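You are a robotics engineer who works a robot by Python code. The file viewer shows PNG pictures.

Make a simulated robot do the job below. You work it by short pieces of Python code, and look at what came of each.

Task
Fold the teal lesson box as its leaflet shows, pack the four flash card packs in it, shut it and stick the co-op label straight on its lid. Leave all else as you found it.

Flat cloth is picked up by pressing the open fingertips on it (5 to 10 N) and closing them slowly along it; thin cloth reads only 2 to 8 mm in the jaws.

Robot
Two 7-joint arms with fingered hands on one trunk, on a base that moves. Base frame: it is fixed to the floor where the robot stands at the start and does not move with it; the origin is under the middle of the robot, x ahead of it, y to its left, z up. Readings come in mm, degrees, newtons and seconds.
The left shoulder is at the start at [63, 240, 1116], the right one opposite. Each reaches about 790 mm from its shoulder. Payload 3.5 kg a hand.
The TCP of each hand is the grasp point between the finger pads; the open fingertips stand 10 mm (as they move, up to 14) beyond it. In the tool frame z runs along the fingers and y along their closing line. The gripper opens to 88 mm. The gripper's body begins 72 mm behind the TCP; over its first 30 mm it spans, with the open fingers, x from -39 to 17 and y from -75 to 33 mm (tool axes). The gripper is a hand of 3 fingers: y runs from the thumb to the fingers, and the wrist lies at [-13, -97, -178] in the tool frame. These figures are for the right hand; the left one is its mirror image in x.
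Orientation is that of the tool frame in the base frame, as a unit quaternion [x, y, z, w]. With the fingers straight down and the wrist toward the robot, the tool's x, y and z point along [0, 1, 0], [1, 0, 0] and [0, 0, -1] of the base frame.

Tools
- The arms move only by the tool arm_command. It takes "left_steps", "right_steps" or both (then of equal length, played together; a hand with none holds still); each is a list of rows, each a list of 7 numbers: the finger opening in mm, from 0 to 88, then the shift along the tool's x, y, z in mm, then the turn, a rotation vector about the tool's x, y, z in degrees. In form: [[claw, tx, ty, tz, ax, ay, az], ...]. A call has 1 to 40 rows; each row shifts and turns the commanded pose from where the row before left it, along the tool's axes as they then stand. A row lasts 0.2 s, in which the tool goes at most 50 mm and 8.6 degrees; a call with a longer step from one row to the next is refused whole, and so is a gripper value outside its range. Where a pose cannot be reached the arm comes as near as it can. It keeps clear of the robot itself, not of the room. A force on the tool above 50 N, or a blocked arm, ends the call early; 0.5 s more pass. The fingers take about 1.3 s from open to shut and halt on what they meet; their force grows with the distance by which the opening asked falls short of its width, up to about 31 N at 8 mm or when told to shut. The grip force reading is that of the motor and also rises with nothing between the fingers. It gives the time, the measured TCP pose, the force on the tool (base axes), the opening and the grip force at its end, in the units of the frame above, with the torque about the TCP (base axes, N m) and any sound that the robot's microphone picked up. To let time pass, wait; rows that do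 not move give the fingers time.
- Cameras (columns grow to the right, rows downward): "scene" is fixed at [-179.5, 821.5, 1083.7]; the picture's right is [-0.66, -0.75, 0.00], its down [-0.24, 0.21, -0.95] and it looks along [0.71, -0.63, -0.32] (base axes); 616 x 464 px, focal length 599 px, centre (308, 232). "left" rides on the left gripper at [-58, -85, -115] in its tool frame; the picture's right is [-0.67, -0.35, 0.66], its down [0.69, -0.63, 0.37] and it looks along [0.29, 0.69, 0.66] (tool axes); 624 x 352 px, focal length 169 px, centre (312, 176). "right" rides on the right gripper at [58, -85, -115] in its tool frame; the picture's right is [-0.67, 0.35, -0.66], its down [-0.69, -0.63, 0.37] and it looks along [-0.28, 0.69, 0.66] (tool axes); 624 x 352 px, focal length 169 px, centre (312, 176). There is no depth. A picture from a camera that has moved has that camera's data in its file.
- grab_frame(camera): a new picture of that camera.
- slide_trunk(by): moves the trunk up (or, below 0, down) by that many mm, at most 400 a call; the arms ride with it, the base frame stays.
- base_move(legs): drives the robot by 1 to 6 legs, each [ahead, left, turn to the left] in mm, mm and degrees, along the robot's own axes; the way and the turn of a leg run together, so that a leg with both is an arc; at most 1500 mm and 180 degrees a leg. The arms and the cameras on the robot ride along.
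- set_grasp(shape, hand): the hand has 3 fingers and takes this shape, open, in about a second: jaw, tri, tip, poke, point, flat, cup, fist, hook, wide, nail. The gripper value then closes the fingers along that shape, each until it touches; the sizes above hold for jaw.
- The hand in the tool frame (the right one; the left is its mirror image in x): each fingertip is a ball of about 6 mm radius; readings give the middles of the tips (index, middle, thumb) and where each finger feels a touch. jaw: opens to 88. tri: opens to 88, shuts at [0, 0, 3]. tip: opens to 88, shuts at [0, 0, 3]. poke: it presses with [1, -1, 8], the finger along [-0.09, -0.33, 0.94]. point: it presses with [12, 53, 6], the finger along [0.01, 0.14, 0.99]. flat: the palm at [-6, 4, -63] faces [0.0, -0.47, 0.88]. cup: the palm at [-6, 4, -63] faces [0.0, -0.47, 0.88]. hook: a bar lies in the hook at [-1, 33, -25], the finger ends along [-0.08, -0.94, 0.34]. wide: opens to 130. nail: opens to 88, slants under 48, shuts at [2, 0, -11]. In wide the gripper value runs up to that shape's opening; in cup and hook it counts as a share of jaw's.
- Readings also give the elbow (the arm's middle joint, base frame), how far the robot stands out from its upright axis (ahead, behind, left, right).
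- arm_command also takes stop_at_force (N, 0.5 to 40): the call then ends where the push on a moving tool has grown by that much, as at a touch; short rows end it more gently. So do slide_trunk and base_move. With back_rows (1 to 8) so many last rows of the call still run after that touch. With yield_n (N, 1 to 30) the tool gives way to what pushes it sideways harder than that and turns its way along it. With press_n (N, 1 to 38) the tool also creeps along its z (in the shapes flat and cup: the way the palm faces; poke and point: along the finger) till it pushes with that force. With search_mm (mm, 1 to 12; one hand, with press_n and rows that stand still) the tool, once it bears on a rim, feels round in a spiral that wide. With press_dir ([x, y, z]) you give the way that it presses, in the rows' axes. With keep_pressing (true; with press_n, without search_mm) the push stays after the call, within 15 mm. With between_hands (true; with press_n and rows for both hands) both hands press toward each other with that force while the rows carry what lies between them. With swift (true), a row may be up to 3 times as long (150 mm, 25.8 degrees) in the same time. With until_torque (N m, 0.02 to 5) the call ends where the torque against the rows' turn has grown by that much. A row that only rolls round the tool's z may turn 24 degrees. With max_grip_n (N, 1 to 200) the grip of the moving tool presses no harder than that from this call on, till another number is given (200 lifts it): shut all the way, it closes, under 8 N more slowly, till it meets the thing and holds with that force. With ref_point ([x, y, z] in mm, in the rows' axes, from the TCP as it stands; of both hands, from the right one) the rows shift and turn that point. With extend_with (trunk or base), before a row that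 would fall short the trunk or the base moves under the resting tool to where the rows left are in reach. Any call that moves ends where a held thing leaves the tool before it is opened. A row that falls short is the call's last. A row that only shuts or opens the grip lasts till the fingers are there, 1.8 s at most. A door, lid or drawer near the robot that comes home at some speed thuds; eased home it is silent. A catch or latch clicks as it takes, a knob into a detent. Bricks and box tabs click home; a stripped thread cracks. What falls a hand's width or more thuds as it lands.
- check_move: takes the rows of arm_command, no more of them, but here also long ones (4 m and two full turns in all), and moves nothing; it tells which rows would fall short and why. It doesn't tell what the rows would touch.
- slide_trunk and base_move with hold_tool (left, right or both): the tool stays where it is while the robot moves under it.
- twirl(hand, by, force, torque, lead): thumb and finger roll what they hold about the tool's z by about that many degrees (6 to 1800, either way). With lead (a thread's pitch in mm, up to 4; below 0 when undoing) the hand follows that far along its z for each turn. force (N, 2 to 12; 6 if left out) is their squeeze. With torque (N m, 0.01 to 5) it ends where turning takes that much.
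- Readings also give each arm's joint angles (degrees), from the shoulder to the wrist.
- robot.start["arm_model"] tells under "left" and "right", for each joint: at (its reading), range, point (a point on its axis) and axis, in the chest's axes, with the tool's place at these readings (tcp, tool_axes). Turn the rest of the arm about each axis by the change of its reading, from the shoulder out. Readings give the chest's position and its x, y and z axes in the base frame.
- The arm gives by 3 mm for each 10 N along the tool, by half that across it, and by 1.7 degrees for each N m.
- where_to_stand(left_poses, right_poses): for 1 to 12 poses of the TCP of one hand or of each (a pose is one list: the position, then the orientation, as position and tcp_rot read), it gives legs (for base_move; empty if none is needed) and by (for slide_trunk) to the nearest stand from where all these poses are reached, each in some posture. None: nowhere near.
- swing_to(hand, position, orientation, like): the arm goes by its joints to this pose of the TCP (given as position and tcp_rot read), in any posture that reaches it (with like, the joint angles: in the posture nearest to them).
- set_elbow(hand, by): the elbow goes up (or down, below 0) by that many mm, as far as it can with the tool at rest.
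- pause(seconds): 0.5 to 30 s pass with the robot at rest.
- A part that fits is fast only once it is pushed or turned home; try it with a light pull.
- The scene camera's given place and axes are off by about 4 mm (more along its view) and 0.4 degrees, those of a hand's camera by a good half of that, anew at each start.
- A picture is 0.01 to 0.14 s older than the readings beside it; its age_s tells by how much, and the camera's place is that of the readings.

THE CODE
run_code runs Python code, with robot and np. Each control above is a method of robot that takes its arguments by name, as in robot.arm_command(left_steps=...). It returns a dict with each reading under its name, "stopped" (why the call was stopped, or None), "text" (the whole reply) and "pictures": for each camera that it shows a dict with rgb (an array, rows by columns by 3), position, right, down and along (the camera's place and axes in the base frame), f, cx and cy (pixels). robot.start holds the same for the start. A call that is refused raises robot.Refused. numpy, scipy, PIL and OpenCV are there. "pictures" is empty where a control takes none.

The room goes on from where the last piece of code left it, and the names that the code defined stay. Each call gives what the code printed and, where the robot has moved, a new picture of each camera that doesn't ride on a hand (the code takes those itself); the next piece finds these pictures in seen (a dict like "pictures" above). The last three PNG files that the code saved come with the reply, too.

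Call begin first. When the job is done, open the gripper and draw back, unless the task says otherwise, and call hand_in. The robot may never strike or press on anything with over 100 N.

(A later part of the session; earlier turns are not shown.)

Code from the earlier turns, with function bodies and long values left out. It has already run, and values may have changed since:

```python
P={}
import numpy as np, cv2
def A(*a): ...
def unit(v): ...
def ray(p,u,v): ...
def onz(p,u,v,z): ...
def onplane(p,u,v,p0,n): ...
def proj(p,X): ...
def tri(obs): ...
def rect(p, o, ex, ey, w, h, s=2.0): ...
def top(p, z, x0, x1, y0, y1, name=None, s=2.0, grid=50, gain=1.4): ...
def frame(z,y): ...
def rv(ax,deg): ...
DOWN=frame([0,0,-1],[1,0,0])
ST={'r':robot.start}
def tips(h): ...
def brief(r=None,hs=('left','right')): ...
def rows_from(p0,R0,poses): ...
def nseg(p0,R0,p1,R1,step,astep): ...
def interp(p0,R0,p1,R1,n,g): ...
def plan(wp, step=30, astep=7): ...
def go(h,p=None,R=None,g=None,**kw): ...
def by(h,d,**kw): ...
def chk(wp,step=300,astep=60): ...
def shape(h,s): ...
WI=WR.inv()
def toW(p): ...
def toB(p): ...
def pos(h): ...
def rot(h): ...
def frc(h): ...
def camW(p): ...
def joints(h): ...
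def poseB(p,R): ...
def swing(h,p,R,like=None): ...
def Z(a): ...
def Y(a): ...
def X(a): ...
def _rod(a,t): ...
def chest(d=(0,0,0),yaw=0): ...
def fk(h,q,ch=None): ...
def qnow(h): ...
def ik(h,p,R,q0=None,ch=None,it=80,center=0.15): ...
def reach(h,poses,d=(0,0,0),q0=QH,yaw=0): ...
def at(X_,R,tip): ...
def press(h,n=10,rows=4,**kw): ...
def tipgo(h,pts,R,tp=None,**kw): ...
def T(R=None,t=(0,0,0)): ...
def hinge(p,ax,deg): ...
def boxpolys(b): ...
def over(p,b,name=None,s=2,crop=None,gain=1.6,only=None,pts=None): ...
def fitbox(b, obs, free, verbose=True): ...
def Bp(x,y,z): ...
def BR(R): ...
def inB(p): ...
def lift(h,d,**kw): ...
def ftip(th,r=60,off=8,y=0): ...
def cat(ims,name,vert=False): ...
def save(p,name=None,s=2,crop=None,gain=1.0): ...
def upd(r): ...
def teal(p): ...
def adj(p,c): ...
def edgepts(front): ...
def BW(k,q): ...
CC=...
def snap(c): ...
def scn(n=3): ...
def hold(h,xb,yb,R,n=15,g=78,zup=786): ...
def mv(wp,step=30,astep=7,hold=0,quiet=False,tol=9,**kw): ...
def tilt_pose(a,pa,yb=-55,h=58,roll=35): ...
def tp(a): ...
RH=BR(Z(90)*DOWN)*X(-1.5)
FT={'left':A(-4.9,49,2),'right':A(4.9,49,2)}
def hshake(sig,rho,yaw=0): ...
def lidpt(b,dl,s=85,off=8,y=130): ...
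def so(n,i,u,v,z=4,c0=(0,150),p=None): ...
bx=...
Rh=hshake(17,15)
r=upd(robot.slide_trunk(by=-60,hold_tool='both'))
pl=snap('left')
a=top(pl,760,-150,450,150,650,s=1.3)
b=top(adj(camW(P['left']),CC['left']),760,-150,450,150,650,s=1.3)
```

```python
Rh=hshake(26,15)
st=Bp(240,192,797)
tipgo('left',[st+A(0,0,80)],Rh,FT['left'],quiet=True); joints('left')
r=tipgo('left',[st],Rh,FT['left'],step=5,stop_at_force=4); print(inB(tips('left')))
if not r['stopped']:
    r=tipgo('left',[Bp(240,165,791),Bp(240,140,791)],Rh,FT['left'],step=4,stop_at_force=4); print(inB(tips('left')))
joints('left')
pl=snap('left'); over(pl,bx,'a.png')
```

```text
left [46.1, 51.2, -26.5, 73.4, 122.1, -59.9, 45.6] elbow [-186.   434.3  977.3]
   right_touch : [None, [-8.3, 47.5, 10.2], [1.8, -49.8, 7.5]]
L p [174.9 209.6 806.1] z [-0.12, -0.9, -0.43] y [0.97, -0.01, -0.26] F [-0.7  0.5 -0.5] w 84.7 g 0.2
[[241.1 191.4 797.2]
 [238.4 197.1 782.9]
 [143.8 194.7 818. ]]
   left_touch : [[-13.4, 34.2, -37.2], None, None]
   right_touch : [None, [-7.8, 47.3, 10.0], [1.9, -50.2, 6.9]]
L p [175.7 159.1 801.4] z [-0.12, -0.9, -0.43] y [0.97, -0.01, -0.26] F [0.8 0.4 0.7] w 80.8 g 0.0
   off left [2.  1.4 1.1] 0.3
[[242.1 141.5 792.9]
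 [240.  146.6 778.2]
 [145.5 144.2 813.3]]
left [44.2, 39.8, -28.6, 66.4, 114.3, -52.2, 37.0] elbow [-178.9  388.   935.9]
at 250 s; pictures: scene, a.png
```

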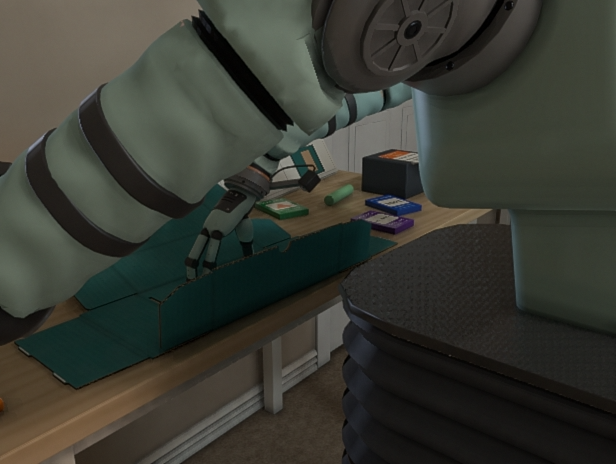

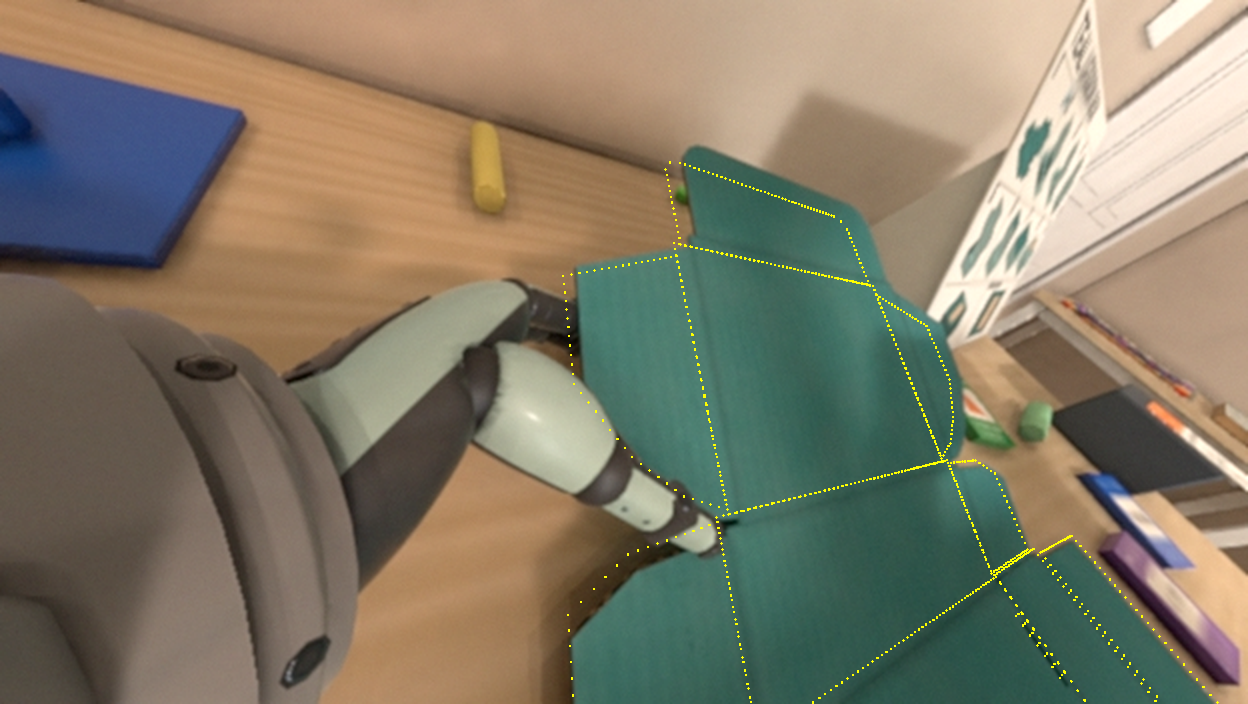

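```python
def lp(b,dl,sig,rho=10,y=135,s=88):
    R=hshake(sig,rho); return at(lidpt(b,dl,y=y,s=s,off=9),R,FT['left']),R
for seq in ([(22,3,20),(28,6,12),(35,8,6),(45,10,4)],[(55,10,4),(65,10,4),(75,10,4)]):
    r=mv({'left':[lp(*a) for a in seq]},step=8,astep=3,hold=3,quiet=True)
    print(seq[-1],r['left_mean force'],frc('right'),r.get('left_touch'))
joints('left')
b_={**bx,'b':75,'lid':10}
pl=snap('left'); over(pl,b_,'a.png'); pp=snap('right'); over(pp,b_,'b.png')
```

```text
(45, 10, 4) [1.4, 1.02, -0.56] [-0.1 -1.7 17.6] [[-7.3, 36.3, 5.8], None, None]
(75, 10, 4) [1.26, 0.35, -0.55] [-1.8 -1.2 17.2] [[-4.4, 34.5, 4.9], None, None]
left [17.1, 52.3, -15.8, 111.6, 115.1, -32.3, 48.7] elbow [-306.1  462.   926.9]
at 257 s; pictures: scene, a.png, b.png
```

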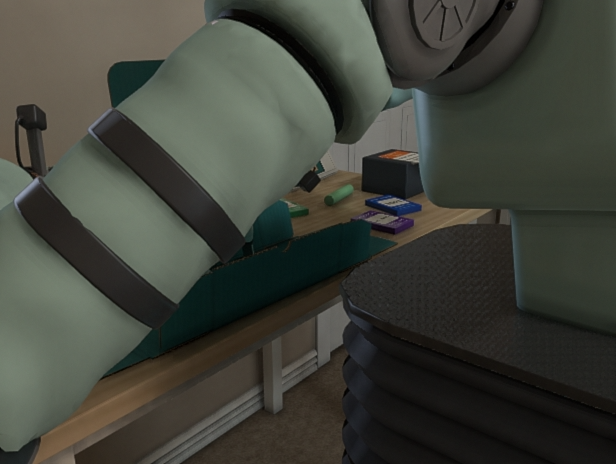

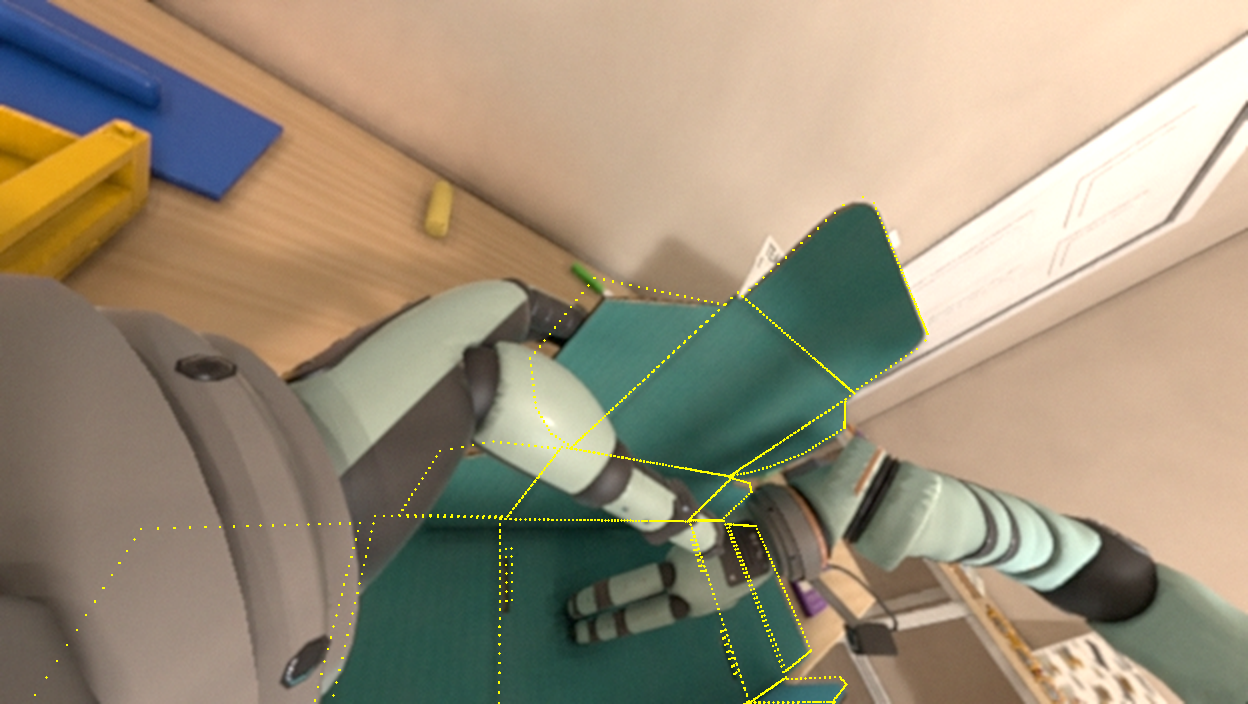

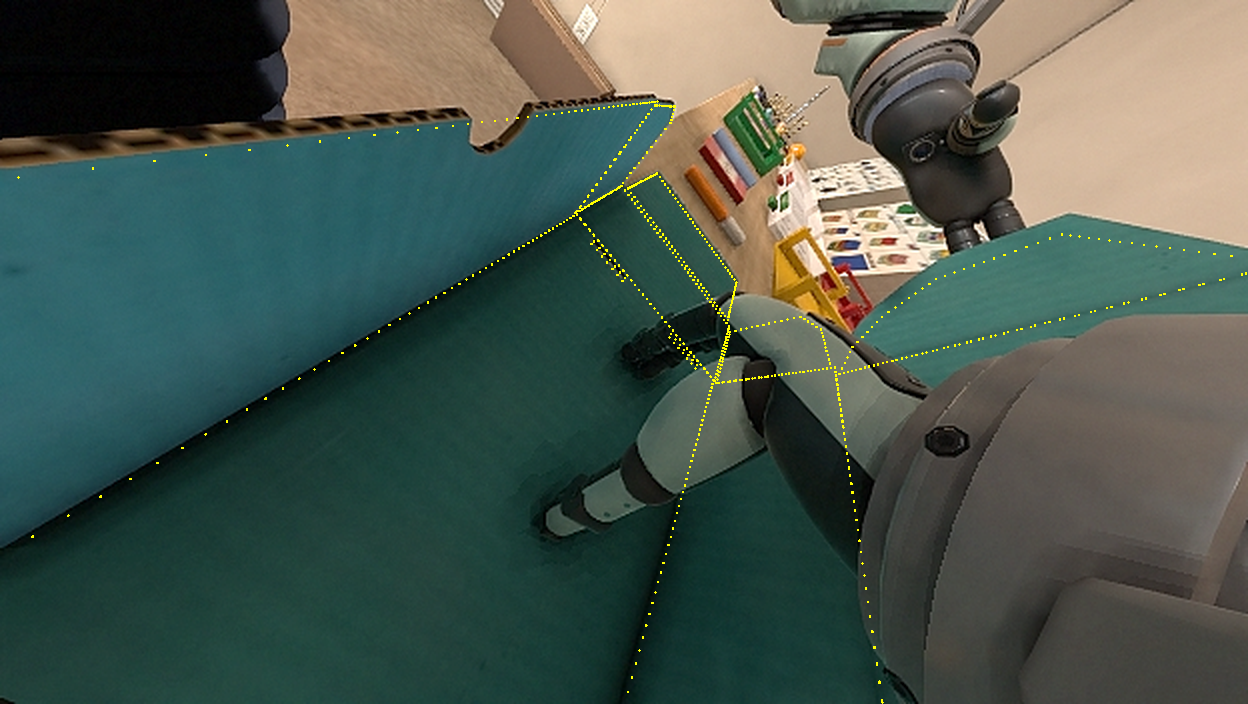

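```python
r=mv({'left':[lp(*a) for a in [(65,6,4),(55,3,4),(47,0,4)]]},step=8,astep=3,hold=3,quiet=True); print(r['left_mean force'],r.get('left_touch'))
lift('right',18)
go('right',Bp(5,-228,792),RH,g=60,step=25); joints('right')
hold('right',5,-228,RH,n=20,g=60); joints('right')
pp=snap('right'); over(pp,{**bx,'b':47},'b.png'); pl=snap('left'); over(pl,{**bx,'b':47},'a.png')
```

```text
[0.27, 0.12, -0.46] [[-10.1, 27.8, -38.5], None, None]
R p [ -19.3 -208.   791.5] z [-0.0, 0.03, -1.0] y [-0.04, 1.0, 0.03] F [0.5 0.4 0.8] w 62.0 g 0.1
   off right [-0.4  3.2 -0.5] 0.1
right [59.9, 73.3, -71.2, 107.6, 126.7, -52.4, -49.9] elbow [-198.4 -492.9 1077.2]
STOPPED: stopped in row 6 (right hand): the force on the tool changed by as much as was asked; the commanded pose now lies on the row's line, as far along as the tool got
   left_touch : [[-10.9, 29.4, -39.1], None, None]
R p [ -21.  -211.6  774.4] z [-0.0, 0.03, -1.0] y [-0.04, 1.0, 0.03] F [-0.2 -0.5 -0.1] w 62.1 g 0.1
   off right [-2.1 -0.4 14.4] 0.0
   left_touch : [[-11.4, 30.8, -38.3], None, None]
   right_touch : [[9.8, 35.7, 10.0], None, [3.4, -40.9, 8.6]]
R p [ -19.7 -211.5  772.9] z [0.0, 0.01, -1.0] y [-0.04, 1.0, 0.01] F [-0.9  0.5 22.2] w 57.5 g 2.7
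[[  -2.6 -194.8  768.5]
 [  11.  -193.4  769.9]
 [   6.  -265.1  771.2]]
right [58.2, 71.5, -71.5, 105.1, 124.9, -51.9, -51.2] elbow [-196.1 -488.8 1064.3]
at 268 s; pictures: scene, b.png, a.png
```

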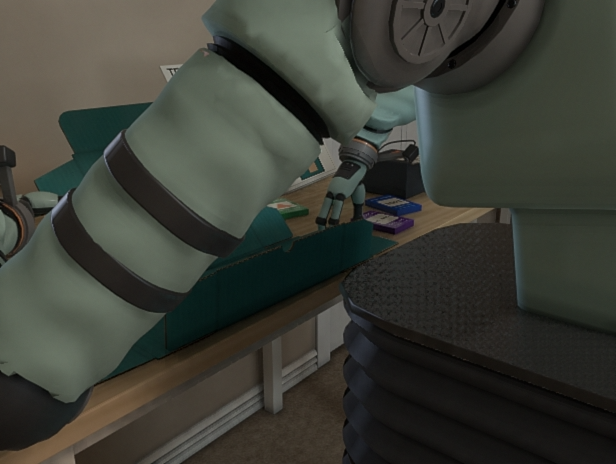

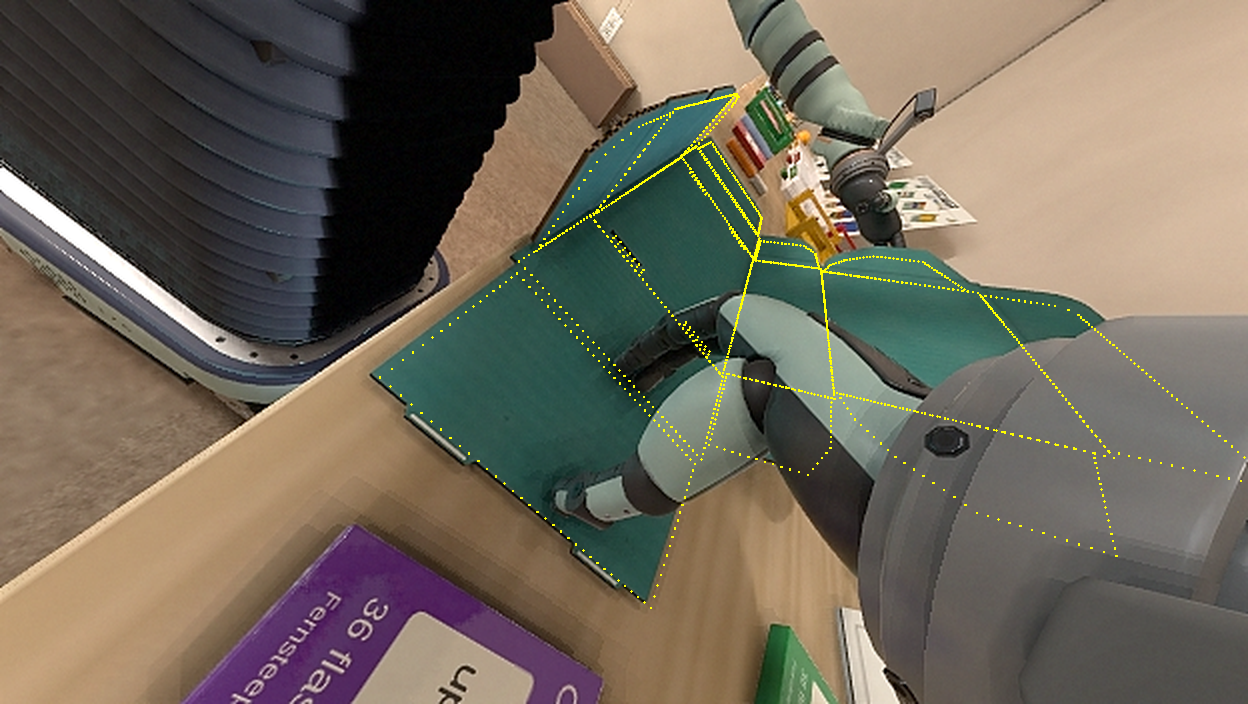

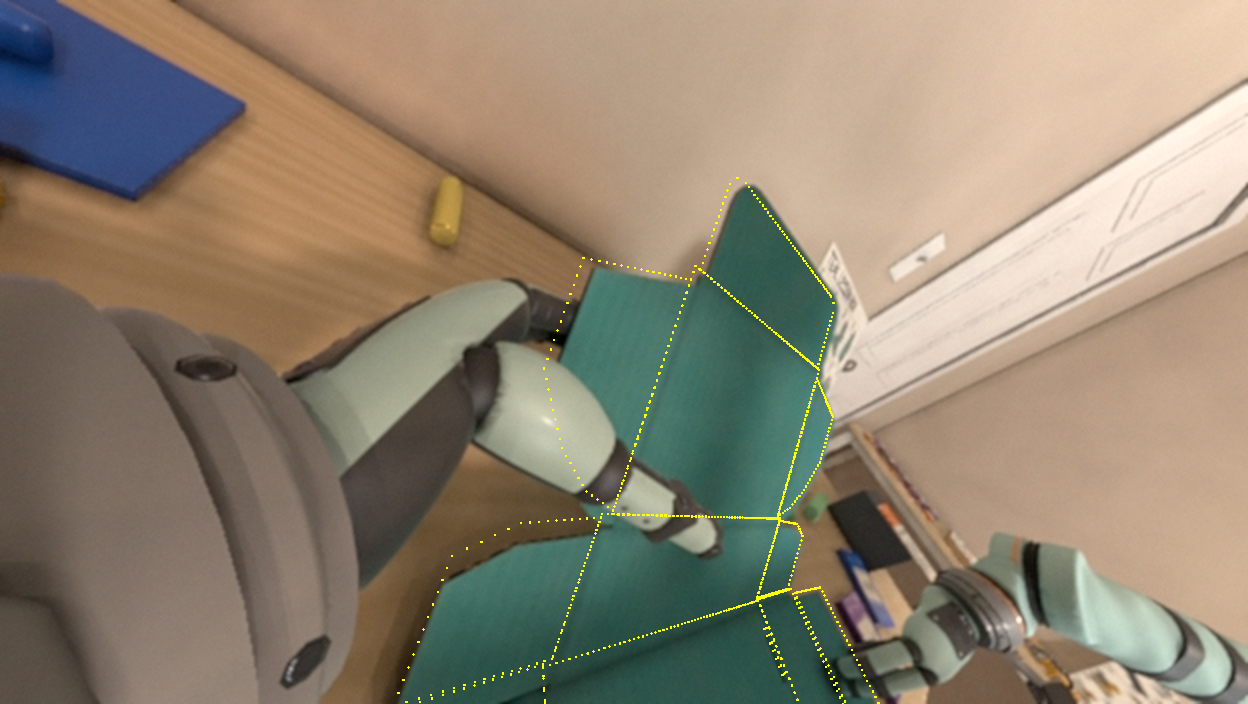

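```python
def lp(b,dl,sig=4,rho=10,y=133,s=86):
    R=hshake(sig,rho); return at(lidpt(b,dl,y=y,s=s,off=9),R,FT['left']),R
chk({'left':[lp(b,10,rho=0 if b>100 else 10) for b in (60,80,100,115,130)]})
for seq in ([(55,4),(65,8),(75,10),(85,10),(95,10,4,5)],[(105,10,4,0),(115,10,4,0)]):
    r=mv({'left':[lp(*a) for a in seq]},step=8,astep=3,hold=3,quiet=True)
    print(seq[-1],r['left_mean force'],frc('right'),r.get('left_touch'))
joints('left')
b_={**bx,'b':115,'lid':10}
pl=snap('left'); over(pl,b_,'a.png'); pp=snap('right'); over(pp,b_,'b.png')
```

```text
every row is in reach
left fingertips at the last pose, as now bent (base frame): [[390.0, 518.0, 884.0], [391.0, 518.0, 870.0], [292.0, 507.0, 879.0]]
(95, 10, 4, 5) [0.92, 0.62, -0.08] [-1.4 -1.6 18.9] [[-4.8, 35.7, 4.9], None, None]
(115, 10, 4, 0) [0.9, 0.15, 0.58] [-1.9 -1.3 18.6] [[-1.9, 29.0, -7.4], None, None]
left [-7.0, 41.6, -5.5, 124.5, 120.6, -36.8, 24.8] elbow [-429.8  431.2  890.7]
at 277 s; pictures: scene, a.png, b.png
```

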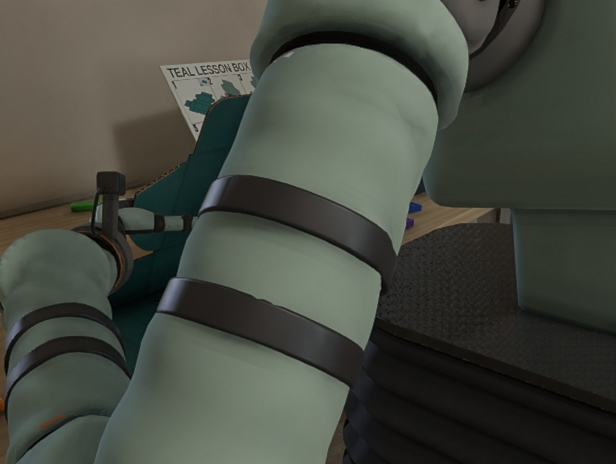

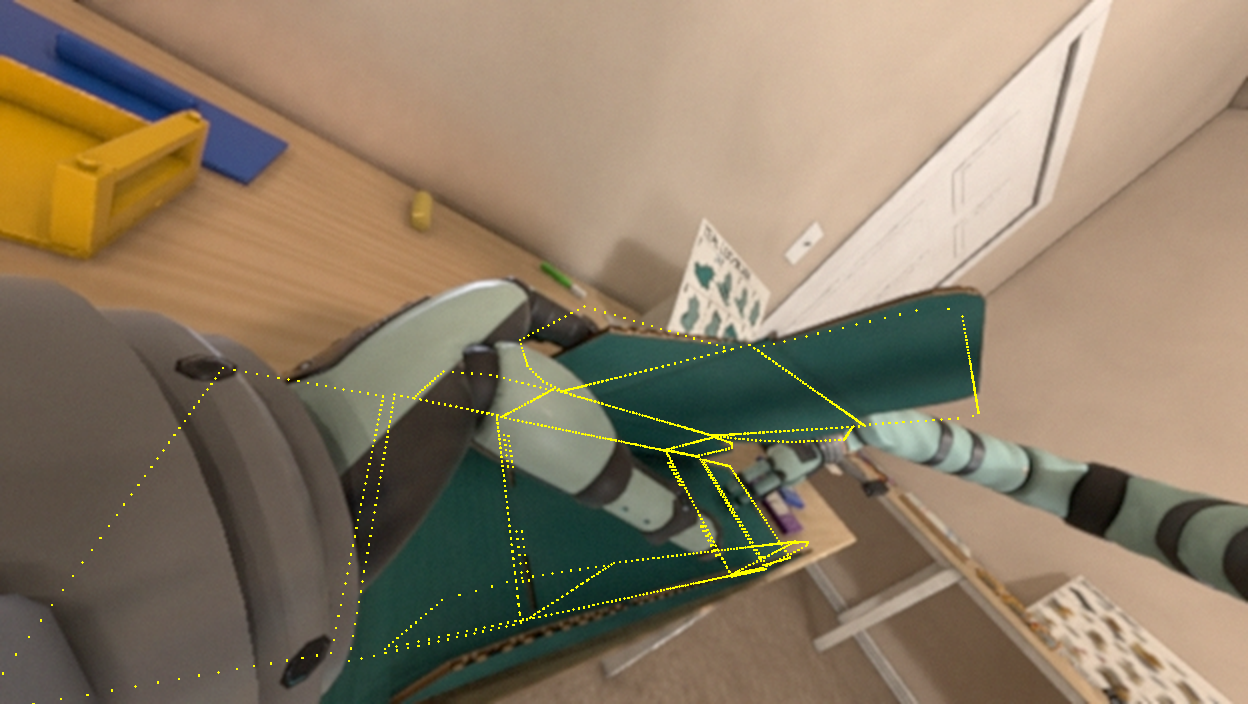

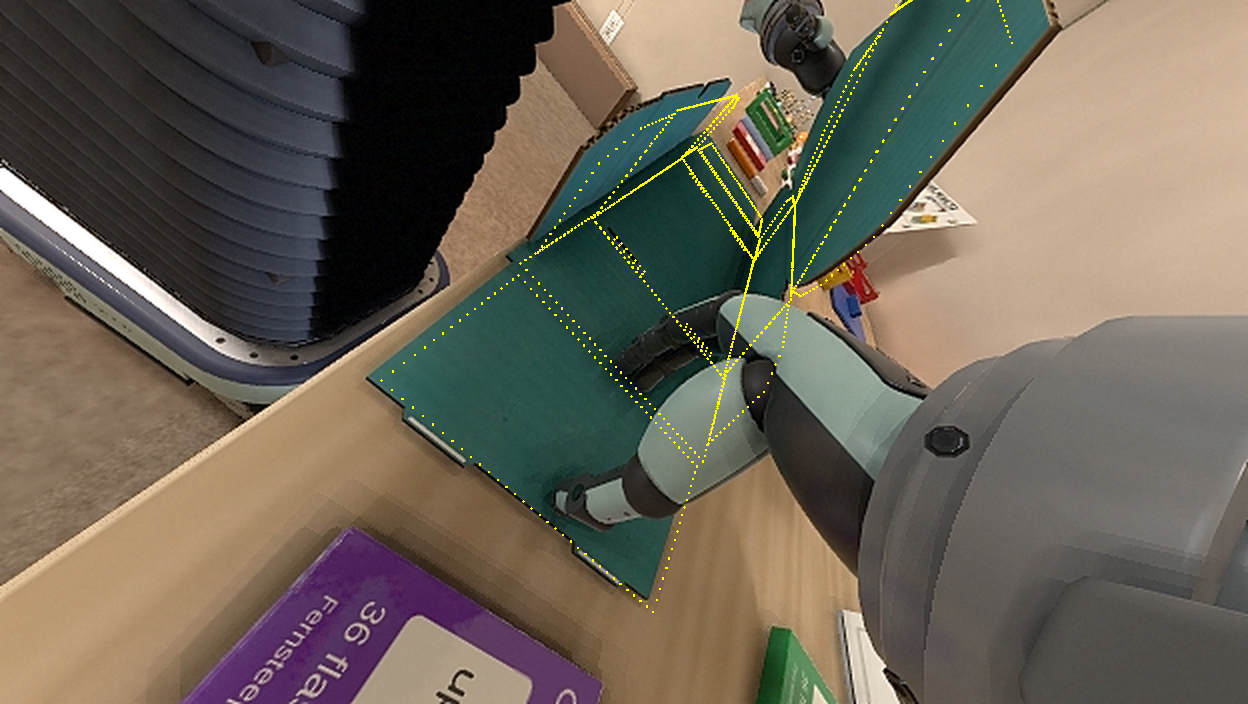

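```python
b_=fitbox({**bx,'b':110,'lid':10,'dl':10},[(pp,'ir',1,366/2,378/2),(pp,'ir',2,648/2,598/2),(pp,'efl',3,724/2,80/2),(pp,'lid',0,785/2,303/2),(pp,'dr',3,1058/2,24/2),(pl,'lid',2,755/2,343/2),(pl,'dl',4,607/2,334/2),(pl,'tuck',3,966/2,288/2)],['x','y','yaw','b','lid','dl'])
bx.update(x=b_['x'],y=b_['y'],yaw=b_['yaw'])
r=mv({'left':[lp(b,10,rho=0,s=s_) for b,s_ in ((117,84),(123,81),(129,78))]},step=6,astep=3,hold=3,quiet=True)
print(r['left_mean force'],frc('right'),r.get('left_touch'),r.get('right_touch'))
b_={**bx,'b':129,'lid':10}
pl=snap('left'); over(pl,b_,'a.png'); pp=snap('right'); over(pp,b_,'b.png')
```

```text
{'x': -46.5, 'y': 19.8, 'yaw': 1.7, 'b': 105.6, 'lid': 12.0, 'dl': 13.0} res [-11.1 -14.1  -5.6 -10.   -1.4  -4.9   2.5 -14.  -78.8  97.6  10.8  -9.5   2.3  -0.5  10.3 -14.6]
[0.68, 1.22, 1.25] [-0.1 -2.2 19.2] [None, [12.9, 47.1, 4.1], None] [[8.9, 38.1, 8.9], None, [2.6, -41.2, 9.1]]
at 281 s; pictures: scene, a.png, b.png
```

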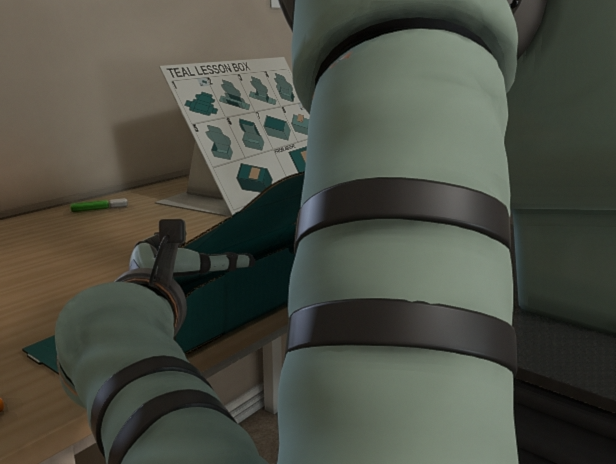

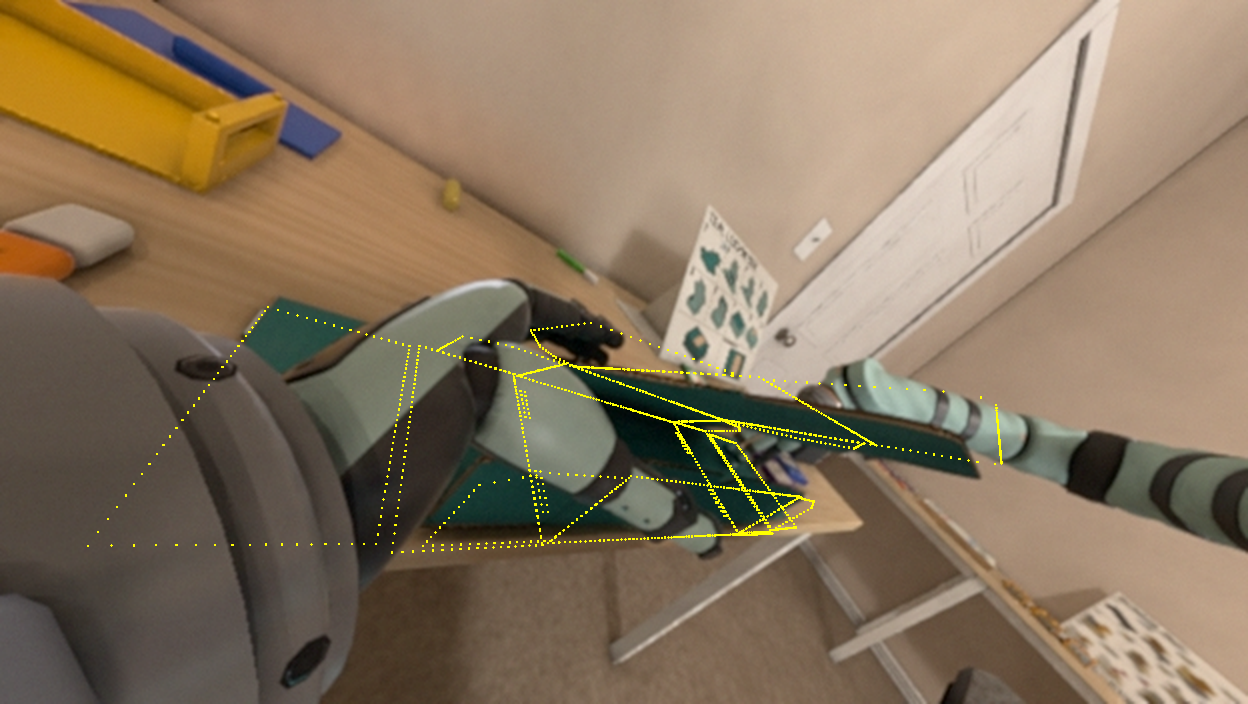

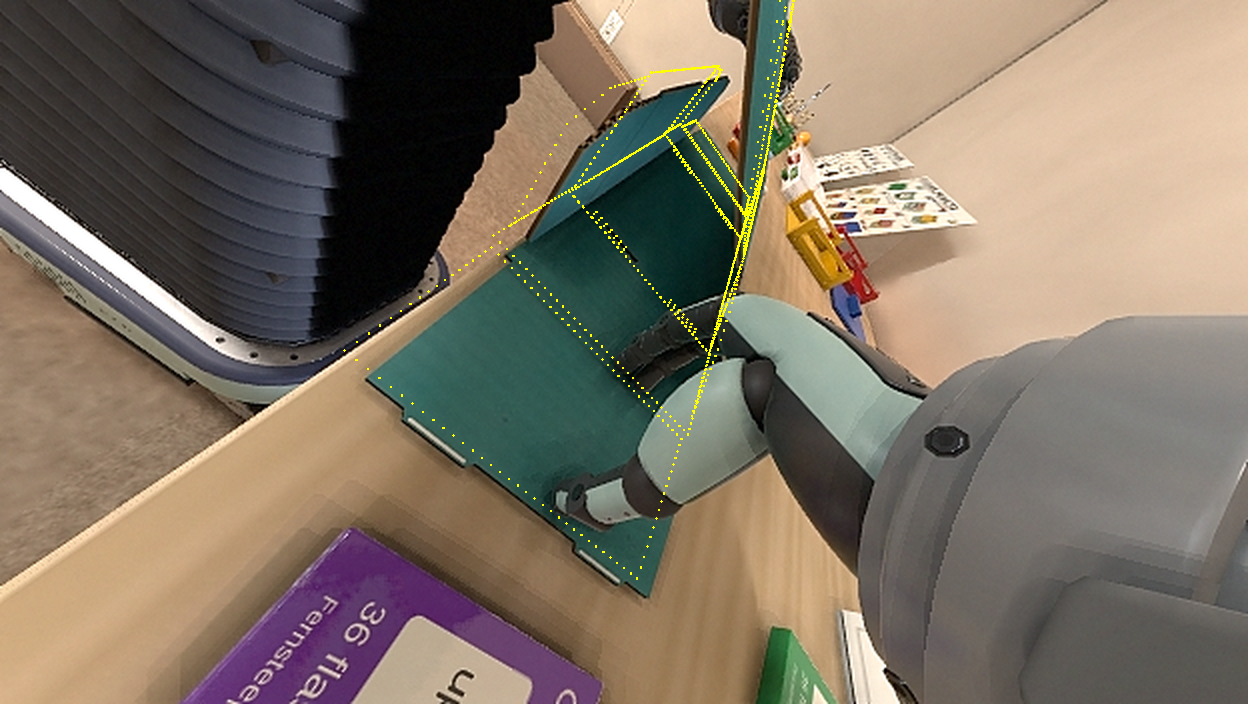

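```python
bx.update(x=-31,y=17,yaw=1.8)
r=mv({'left':[lp(b,dl,rho=0,s=82) for b,dl in ((125,10),(115,8),(105,5),(95,2),(85,0),(78,0))]},step=8,astep=3,hold=3,quiet=True)
print(r['left_mean force'],r.get('left_touch'))
by('left',[0,110,20],quiet=True)
r=upd(robot.set_elbow(hand='left',by=200)); joints('left')
b_={**bx,'b':92,'lid':0}
pl=snap('left'); over(pl,b_,'a.png'); pp=snap('right'); over(pp,b_,'b.png')
s=scn(); over(s,b_,'c.png',s=3,crop=(0,50,400,400))
```

```text
[0.09, -0.23, -0.41] None
left [6.3, 62.2, -8.1, 102.9, 161.1, -39.5, 4.5] elbow [-351.6  496.1  970.3]
at 288 s; pictures: scene, a.png, b.png, c.png
```

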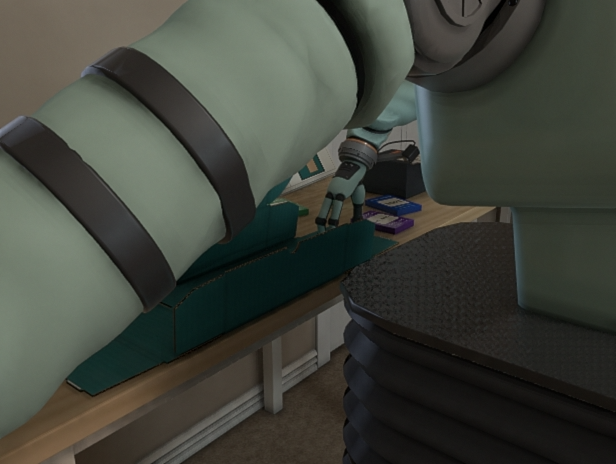

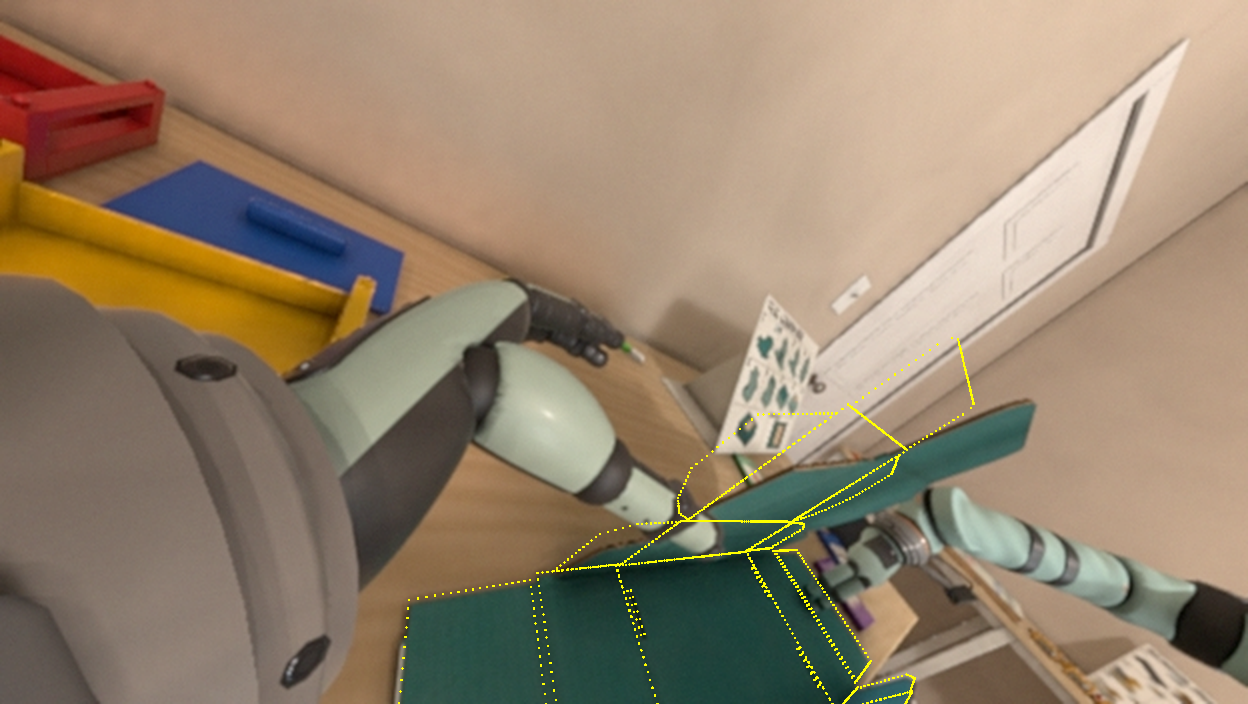

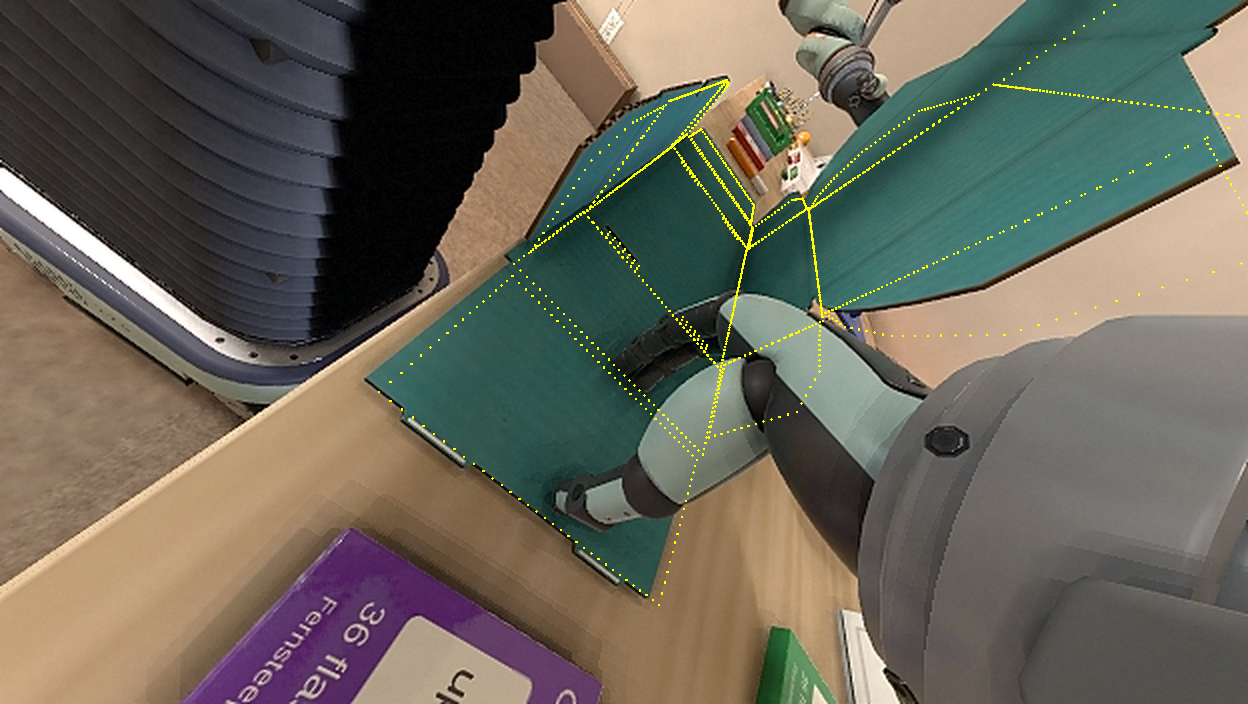

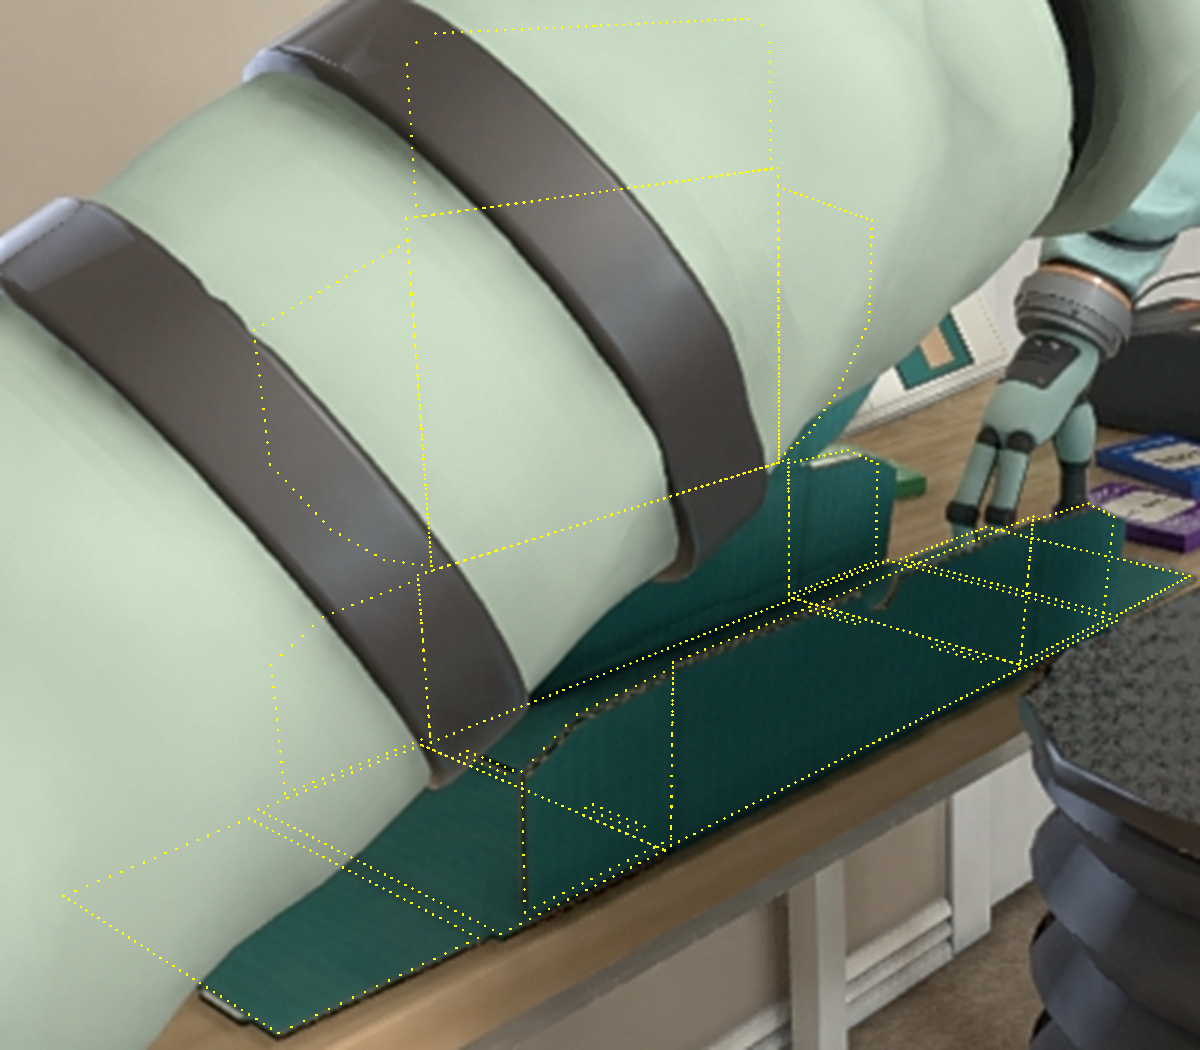

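```python
open('/workdir/lib6.py','w').write(r'''
from scipy.spatial import cKDTree
from matplotlib.path import Path as MPath
def _chain(pts,rs,nm):
    o=[]
    for (a,b,r0,r1) in zip(pts[:-1],pts[1:],rs[:-1],rs[1:]):
        a,b=A(a),A(b);k=max(1,int(np.ceil(np.linalg.norm(b-a)/8)))
        o+=[(a+(b-a)*t,r0+(r1-r0)*t,nm) for t in np.linspace(0,1,k+1)]
    return o
def spheres(h,sh,g=88):
    o=[(A(4,14,-68),13,'palm'),(A(-12,14,-66),13,'palm'),(A(-3,-6,-80),19,'palm'),(A(-7,-27,-94),22,'palm'),(A(-13,-46,-110),34,'flange'),(A(-13,-64,-134),38,'flange'),(A(-13,-82,-158),46,'wrist'),(A(-13,-97,-178),52,'wrist'),(A(61,-92,-122),22,'cam'),(A(35,-65,-117),10,'cam')]
    if sh=='point':
        o+=_chain([(9,22,-66),(10,44,-36),(11,52.3,-0.3)],[9,8,6],'index')
        o+=_chain([(-13,22,-62),(-10,22,-20),(-9,-2,-22),(-8,-6,-47)],[9,8,7,6],'middle')
        o+=_chain([(5,-30,-85),(12,-12,-45),(15,8,-25),(15,26,-22)],[14,11,8,6],'thumb')
    elif sh=='poke':
        o+=_chain([(8,20,-66),(4,22,-28),(0.8,5,4.5)],[9,8,6],'index')
        o+=_chain([(-13,22,-62),(-10,24,-20),(-9,0,-14),(-8,-3,-35)],[9,8,7,6],'middle')
        o+=_chain([(5,-30,-85),(9,-30,-42),(10,-14,-20),(10,2,-33)],[14,11,8,6],'thumb')
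    else:
        f=g/88.; t=6+g/2
        for x0,x1,nm in ((7,5,'index'),(-13,-9,'middle')):
            o+=_chain([(x0,20,-66),(x1,30+19*f,-27-9*f),(x1,20+33*f,-9-6*f),(x1,t,3)],[9,8,7,6],nm)
        o+=_chain([(3,-30,-85),(1,-32-17*f,-42-5*f),(0,-24-27*f,-14-5*f),(0,-t,3)],[14,10,8,6],'thumb')
    C=np.array([a for a,_,_ in o]); 
    if h=='left': C=C*[-1,1,1]
    return C,np.array([r for _,r,_ in o]),[n for _,_,n in o]
def _poly(Pq,d=5):
    e1=unit(Pq[1]-Pq[0]); nrm=unit(np.cross(Pq[1]-Pq[0],Pq[-1]-Pq[0])+np.cross(Pq[1]-Pq[0],Pq[2]-Pq[0])*1e-3) if len(Pq)==4 else np.linalg.svd(Pq-Pq.mean(0))[2][2]
    e2=np.cross(nrm,e1); uv=np.c_[(Pq-Pq[0])@e1,(Pq-Pq[0])@e2]
    G=np.stack(np.meshgrid(np.arange(uv[:,0].min(),uv[:,0].max(),d),np.arange(uv[:,1].min(),uv[:,1].max(),d)),-1).reshape(-1,2)
    ins=np.zeros(len(G),bool); n=len(uv)
    for i in range(n):
        a,b=uv[i],uv[(i+1)%n]
        if a[1]!=b[1]: ins^=((a[1]>G[:,1])!=(b[1]>G[:,1]))&(G[:,0]<(b[0]-a[0])*(G[:,1]-a[1])/(b[1]-a[1])+a[0])
    G=G[ins]; E=[Pq[i]+(Pq[(i+1)%n]-Pq[i])*t for i in range(n) for t in np.linspace(0,1,2+int(np.linalg.norm(Pq[(i+1)%n]-Pq[i])/d))]
    return np.vstack([Pq[0]+G[:,:1]*e1+G[:,1:]*e2,E])
def _blk(c,sx,sy,zt,yaw=0,d=8):
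    g=np.stack(np.meshgrid(np.linspace(-sx/2,sx/2,2+int(sx/d)),np.linspace(-sy/2,sy/2,2+int(sy/d)),np.linspace(760,zt,2+int((zt-760)/d))),-1).reshape(-1,3)
    return Z(yaw).apply(g)+[c[0],c[1],0]
OBS={'tray':_blk((195,450),165,175,815),'marker':_blk((-15,365),112,28,777),'blue lid':_blk((355,440),140,180,785),'label block':_blk((105,-545),130,110,842),
 'leaflet':_poly(np.array([toW([711,219,759]),toW([858,267,1025]),toW([992,-143,1025]),toW([845,-191,759])]),10),
 'purple':_blk((-20,-325),92,68,775,8),'green':_blk((165,-275),92,68,775,-20),'blue':_blk((30,-425),92,68,775,-10),'gchalk':_blk((150,-410),30,105,785,12),
 'red':_blk((-35,500),92,68,775),'bchalk':_blk((-35,580),105,28,785)}
def edge_x(y): return -115-0.035*y
class World:
    def __init__(s,b,skip=(),extra=None):
        D={**{n:_poly(Pq) for n,Pq in boxpolys(b).items() if not n.startswith('slot')},**OBS,**(extra or {})}
        D={k:v for k,v in D.items() if k not in skip}
        s.names=np.concatenate([[k]*len(v) for k,v in D.items()]); s.t=cKDTree(np.vstack(list(D.values())))
    def dist(s,C):
        d,i=s.t.query(C); nm=s.names[i].astype(object)
        dx=np.maximum(edge_x(C[:,1])-C[:,0],0); dz=np.maximum(np.maximum(C[:,2]-760,660-C[:,2]),0); dt=np.hypot(dx,dz)
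        nm[dt<d]='table'; return np.minimum(d,dt),nm
    def clear(s,h,p,R,sh,g=88,tipr=14,tipset=None,q=None,ch=None):
        C,r,nm=spheres(h,sh,g); keep=np.ones(len(C),bool)
        for t in (tipset or []): keep&=np.linalg.norm(C-t,axis=1)>tipr
        C=R.apply(C[keep])+p; r=r[keep]; nm=[n for n,k in zip(nm,keep) if k]
        if q is not None:
            pts=fk(h,q,ch)[2]; F=pts[5]+(pts[3]-pts[5])*np.linspace(0,1,9)[:,None]; C=np.vstack([C,F]); r=np.r_[r,np.linspace(48,62,9)]; nm+=['forearm']*9
        d,on=s.dist(C); d=d-r; i=np.argmin(d); return round(float(d[i]),0),nm[i],on[i]
def handcloud(h,sh,g,p=None,R=None):
    C,r,_=spheres(h,sh,g); p=pos(h) if p is None else p; R=R or rot(h)
    u=np.random.default_rng(0).normal(size=(60,3)); u/=np.linalg.norm(u,axis=1)[:,None]
    return (R.apply(C)+p)[:,None,:].repeat(60,1).reshape(-1,3)+(r[:,None,None]*u).reshape(-1,3)
def aim(h,yaw,slope,roll=0):
    # tool z heads to yaw (deg from +x of the box, + left), slope below level; roll 0 = palm down, + = camera side up
    R=Z(yaw)*Y(slope-90)*DOWN
    return BR(R*Z(roll if h=='left' else -roll))
def audit(h,seq,sh,g=88,tipset=None,q0=None,extra=None,d=(0,0,0),skip=()):
    q=qnow(h) if q0 is None else q0; ch=chest(d)
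    for p,R,b in seq:
        q,e,a,pts=ik(h,p,R,q,ch); w=World(b,extra=extra,skip=skip)
        print(np.round(p).astype(int),'q',np.round(q).astype(int),'err %.0f %.0f'%(e,a),'elbz %.0f'%pts[3][2],w.clear(h,p,R,sh,g,tipset=tipset,q=q,ch=ch))
    return q
'''.replace("from matplotlib.path import Path as MPath\n",""))
exec(open('/workdir/lib6.py').read())
print(aim('left',-90,10,90).apply([[0,1,0],[-58,-85,-115]]),aim('right',90,10,90).apply([[0,1,0],[58,-85,-115]]))
go('left',[20,300,940],Z(-60)*DOWN); joints('left')
r=upd(robot.slide_trunk(by=50,hold_tool='both')); r=upd(robot.set_elbow(hand='left',by=150)); joints('left')
b_={**bx,'b':100,'lid':7,'f':83}
pl=snap('left'); over(pl,b_,'a.png')
s=scn(); over(s,b_,'c.png',s=3,crop=(0,50,400,400))
```

```text
[[ -1.   -0.    0. ]
 [ 81.1 125.9 -37.1]] [[  -1.    -0.     0. ]
 [  88.8 -120.6  -37.1]]
   right_touch : [[8.9, 37.4, 10.0], [-12.3, 35.0, 10.3], [3.4, -41.6, 8.4]]
L p [ 19.8 301.6 937.8] z [0.0, 0.0, -1.0] y [0.5, -0.86, -0.0] F [-0.3  0.7 -0.4] w 84.9 g 0.1
   off left [-0.2  1.6 -2.2] 0.2
left [31.4, 75.9, -10.6, 110.3, 122.7, -83.7, -4.5] elbow [-270.   514.3 1056. ]
left [70.7, 89.3, -80.0, 106.2, 131.3, -44.4, -32.6] elbow [-263.7  509.5 1222.1]
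at 296 s; pictures: scene, a.png, c.png
```

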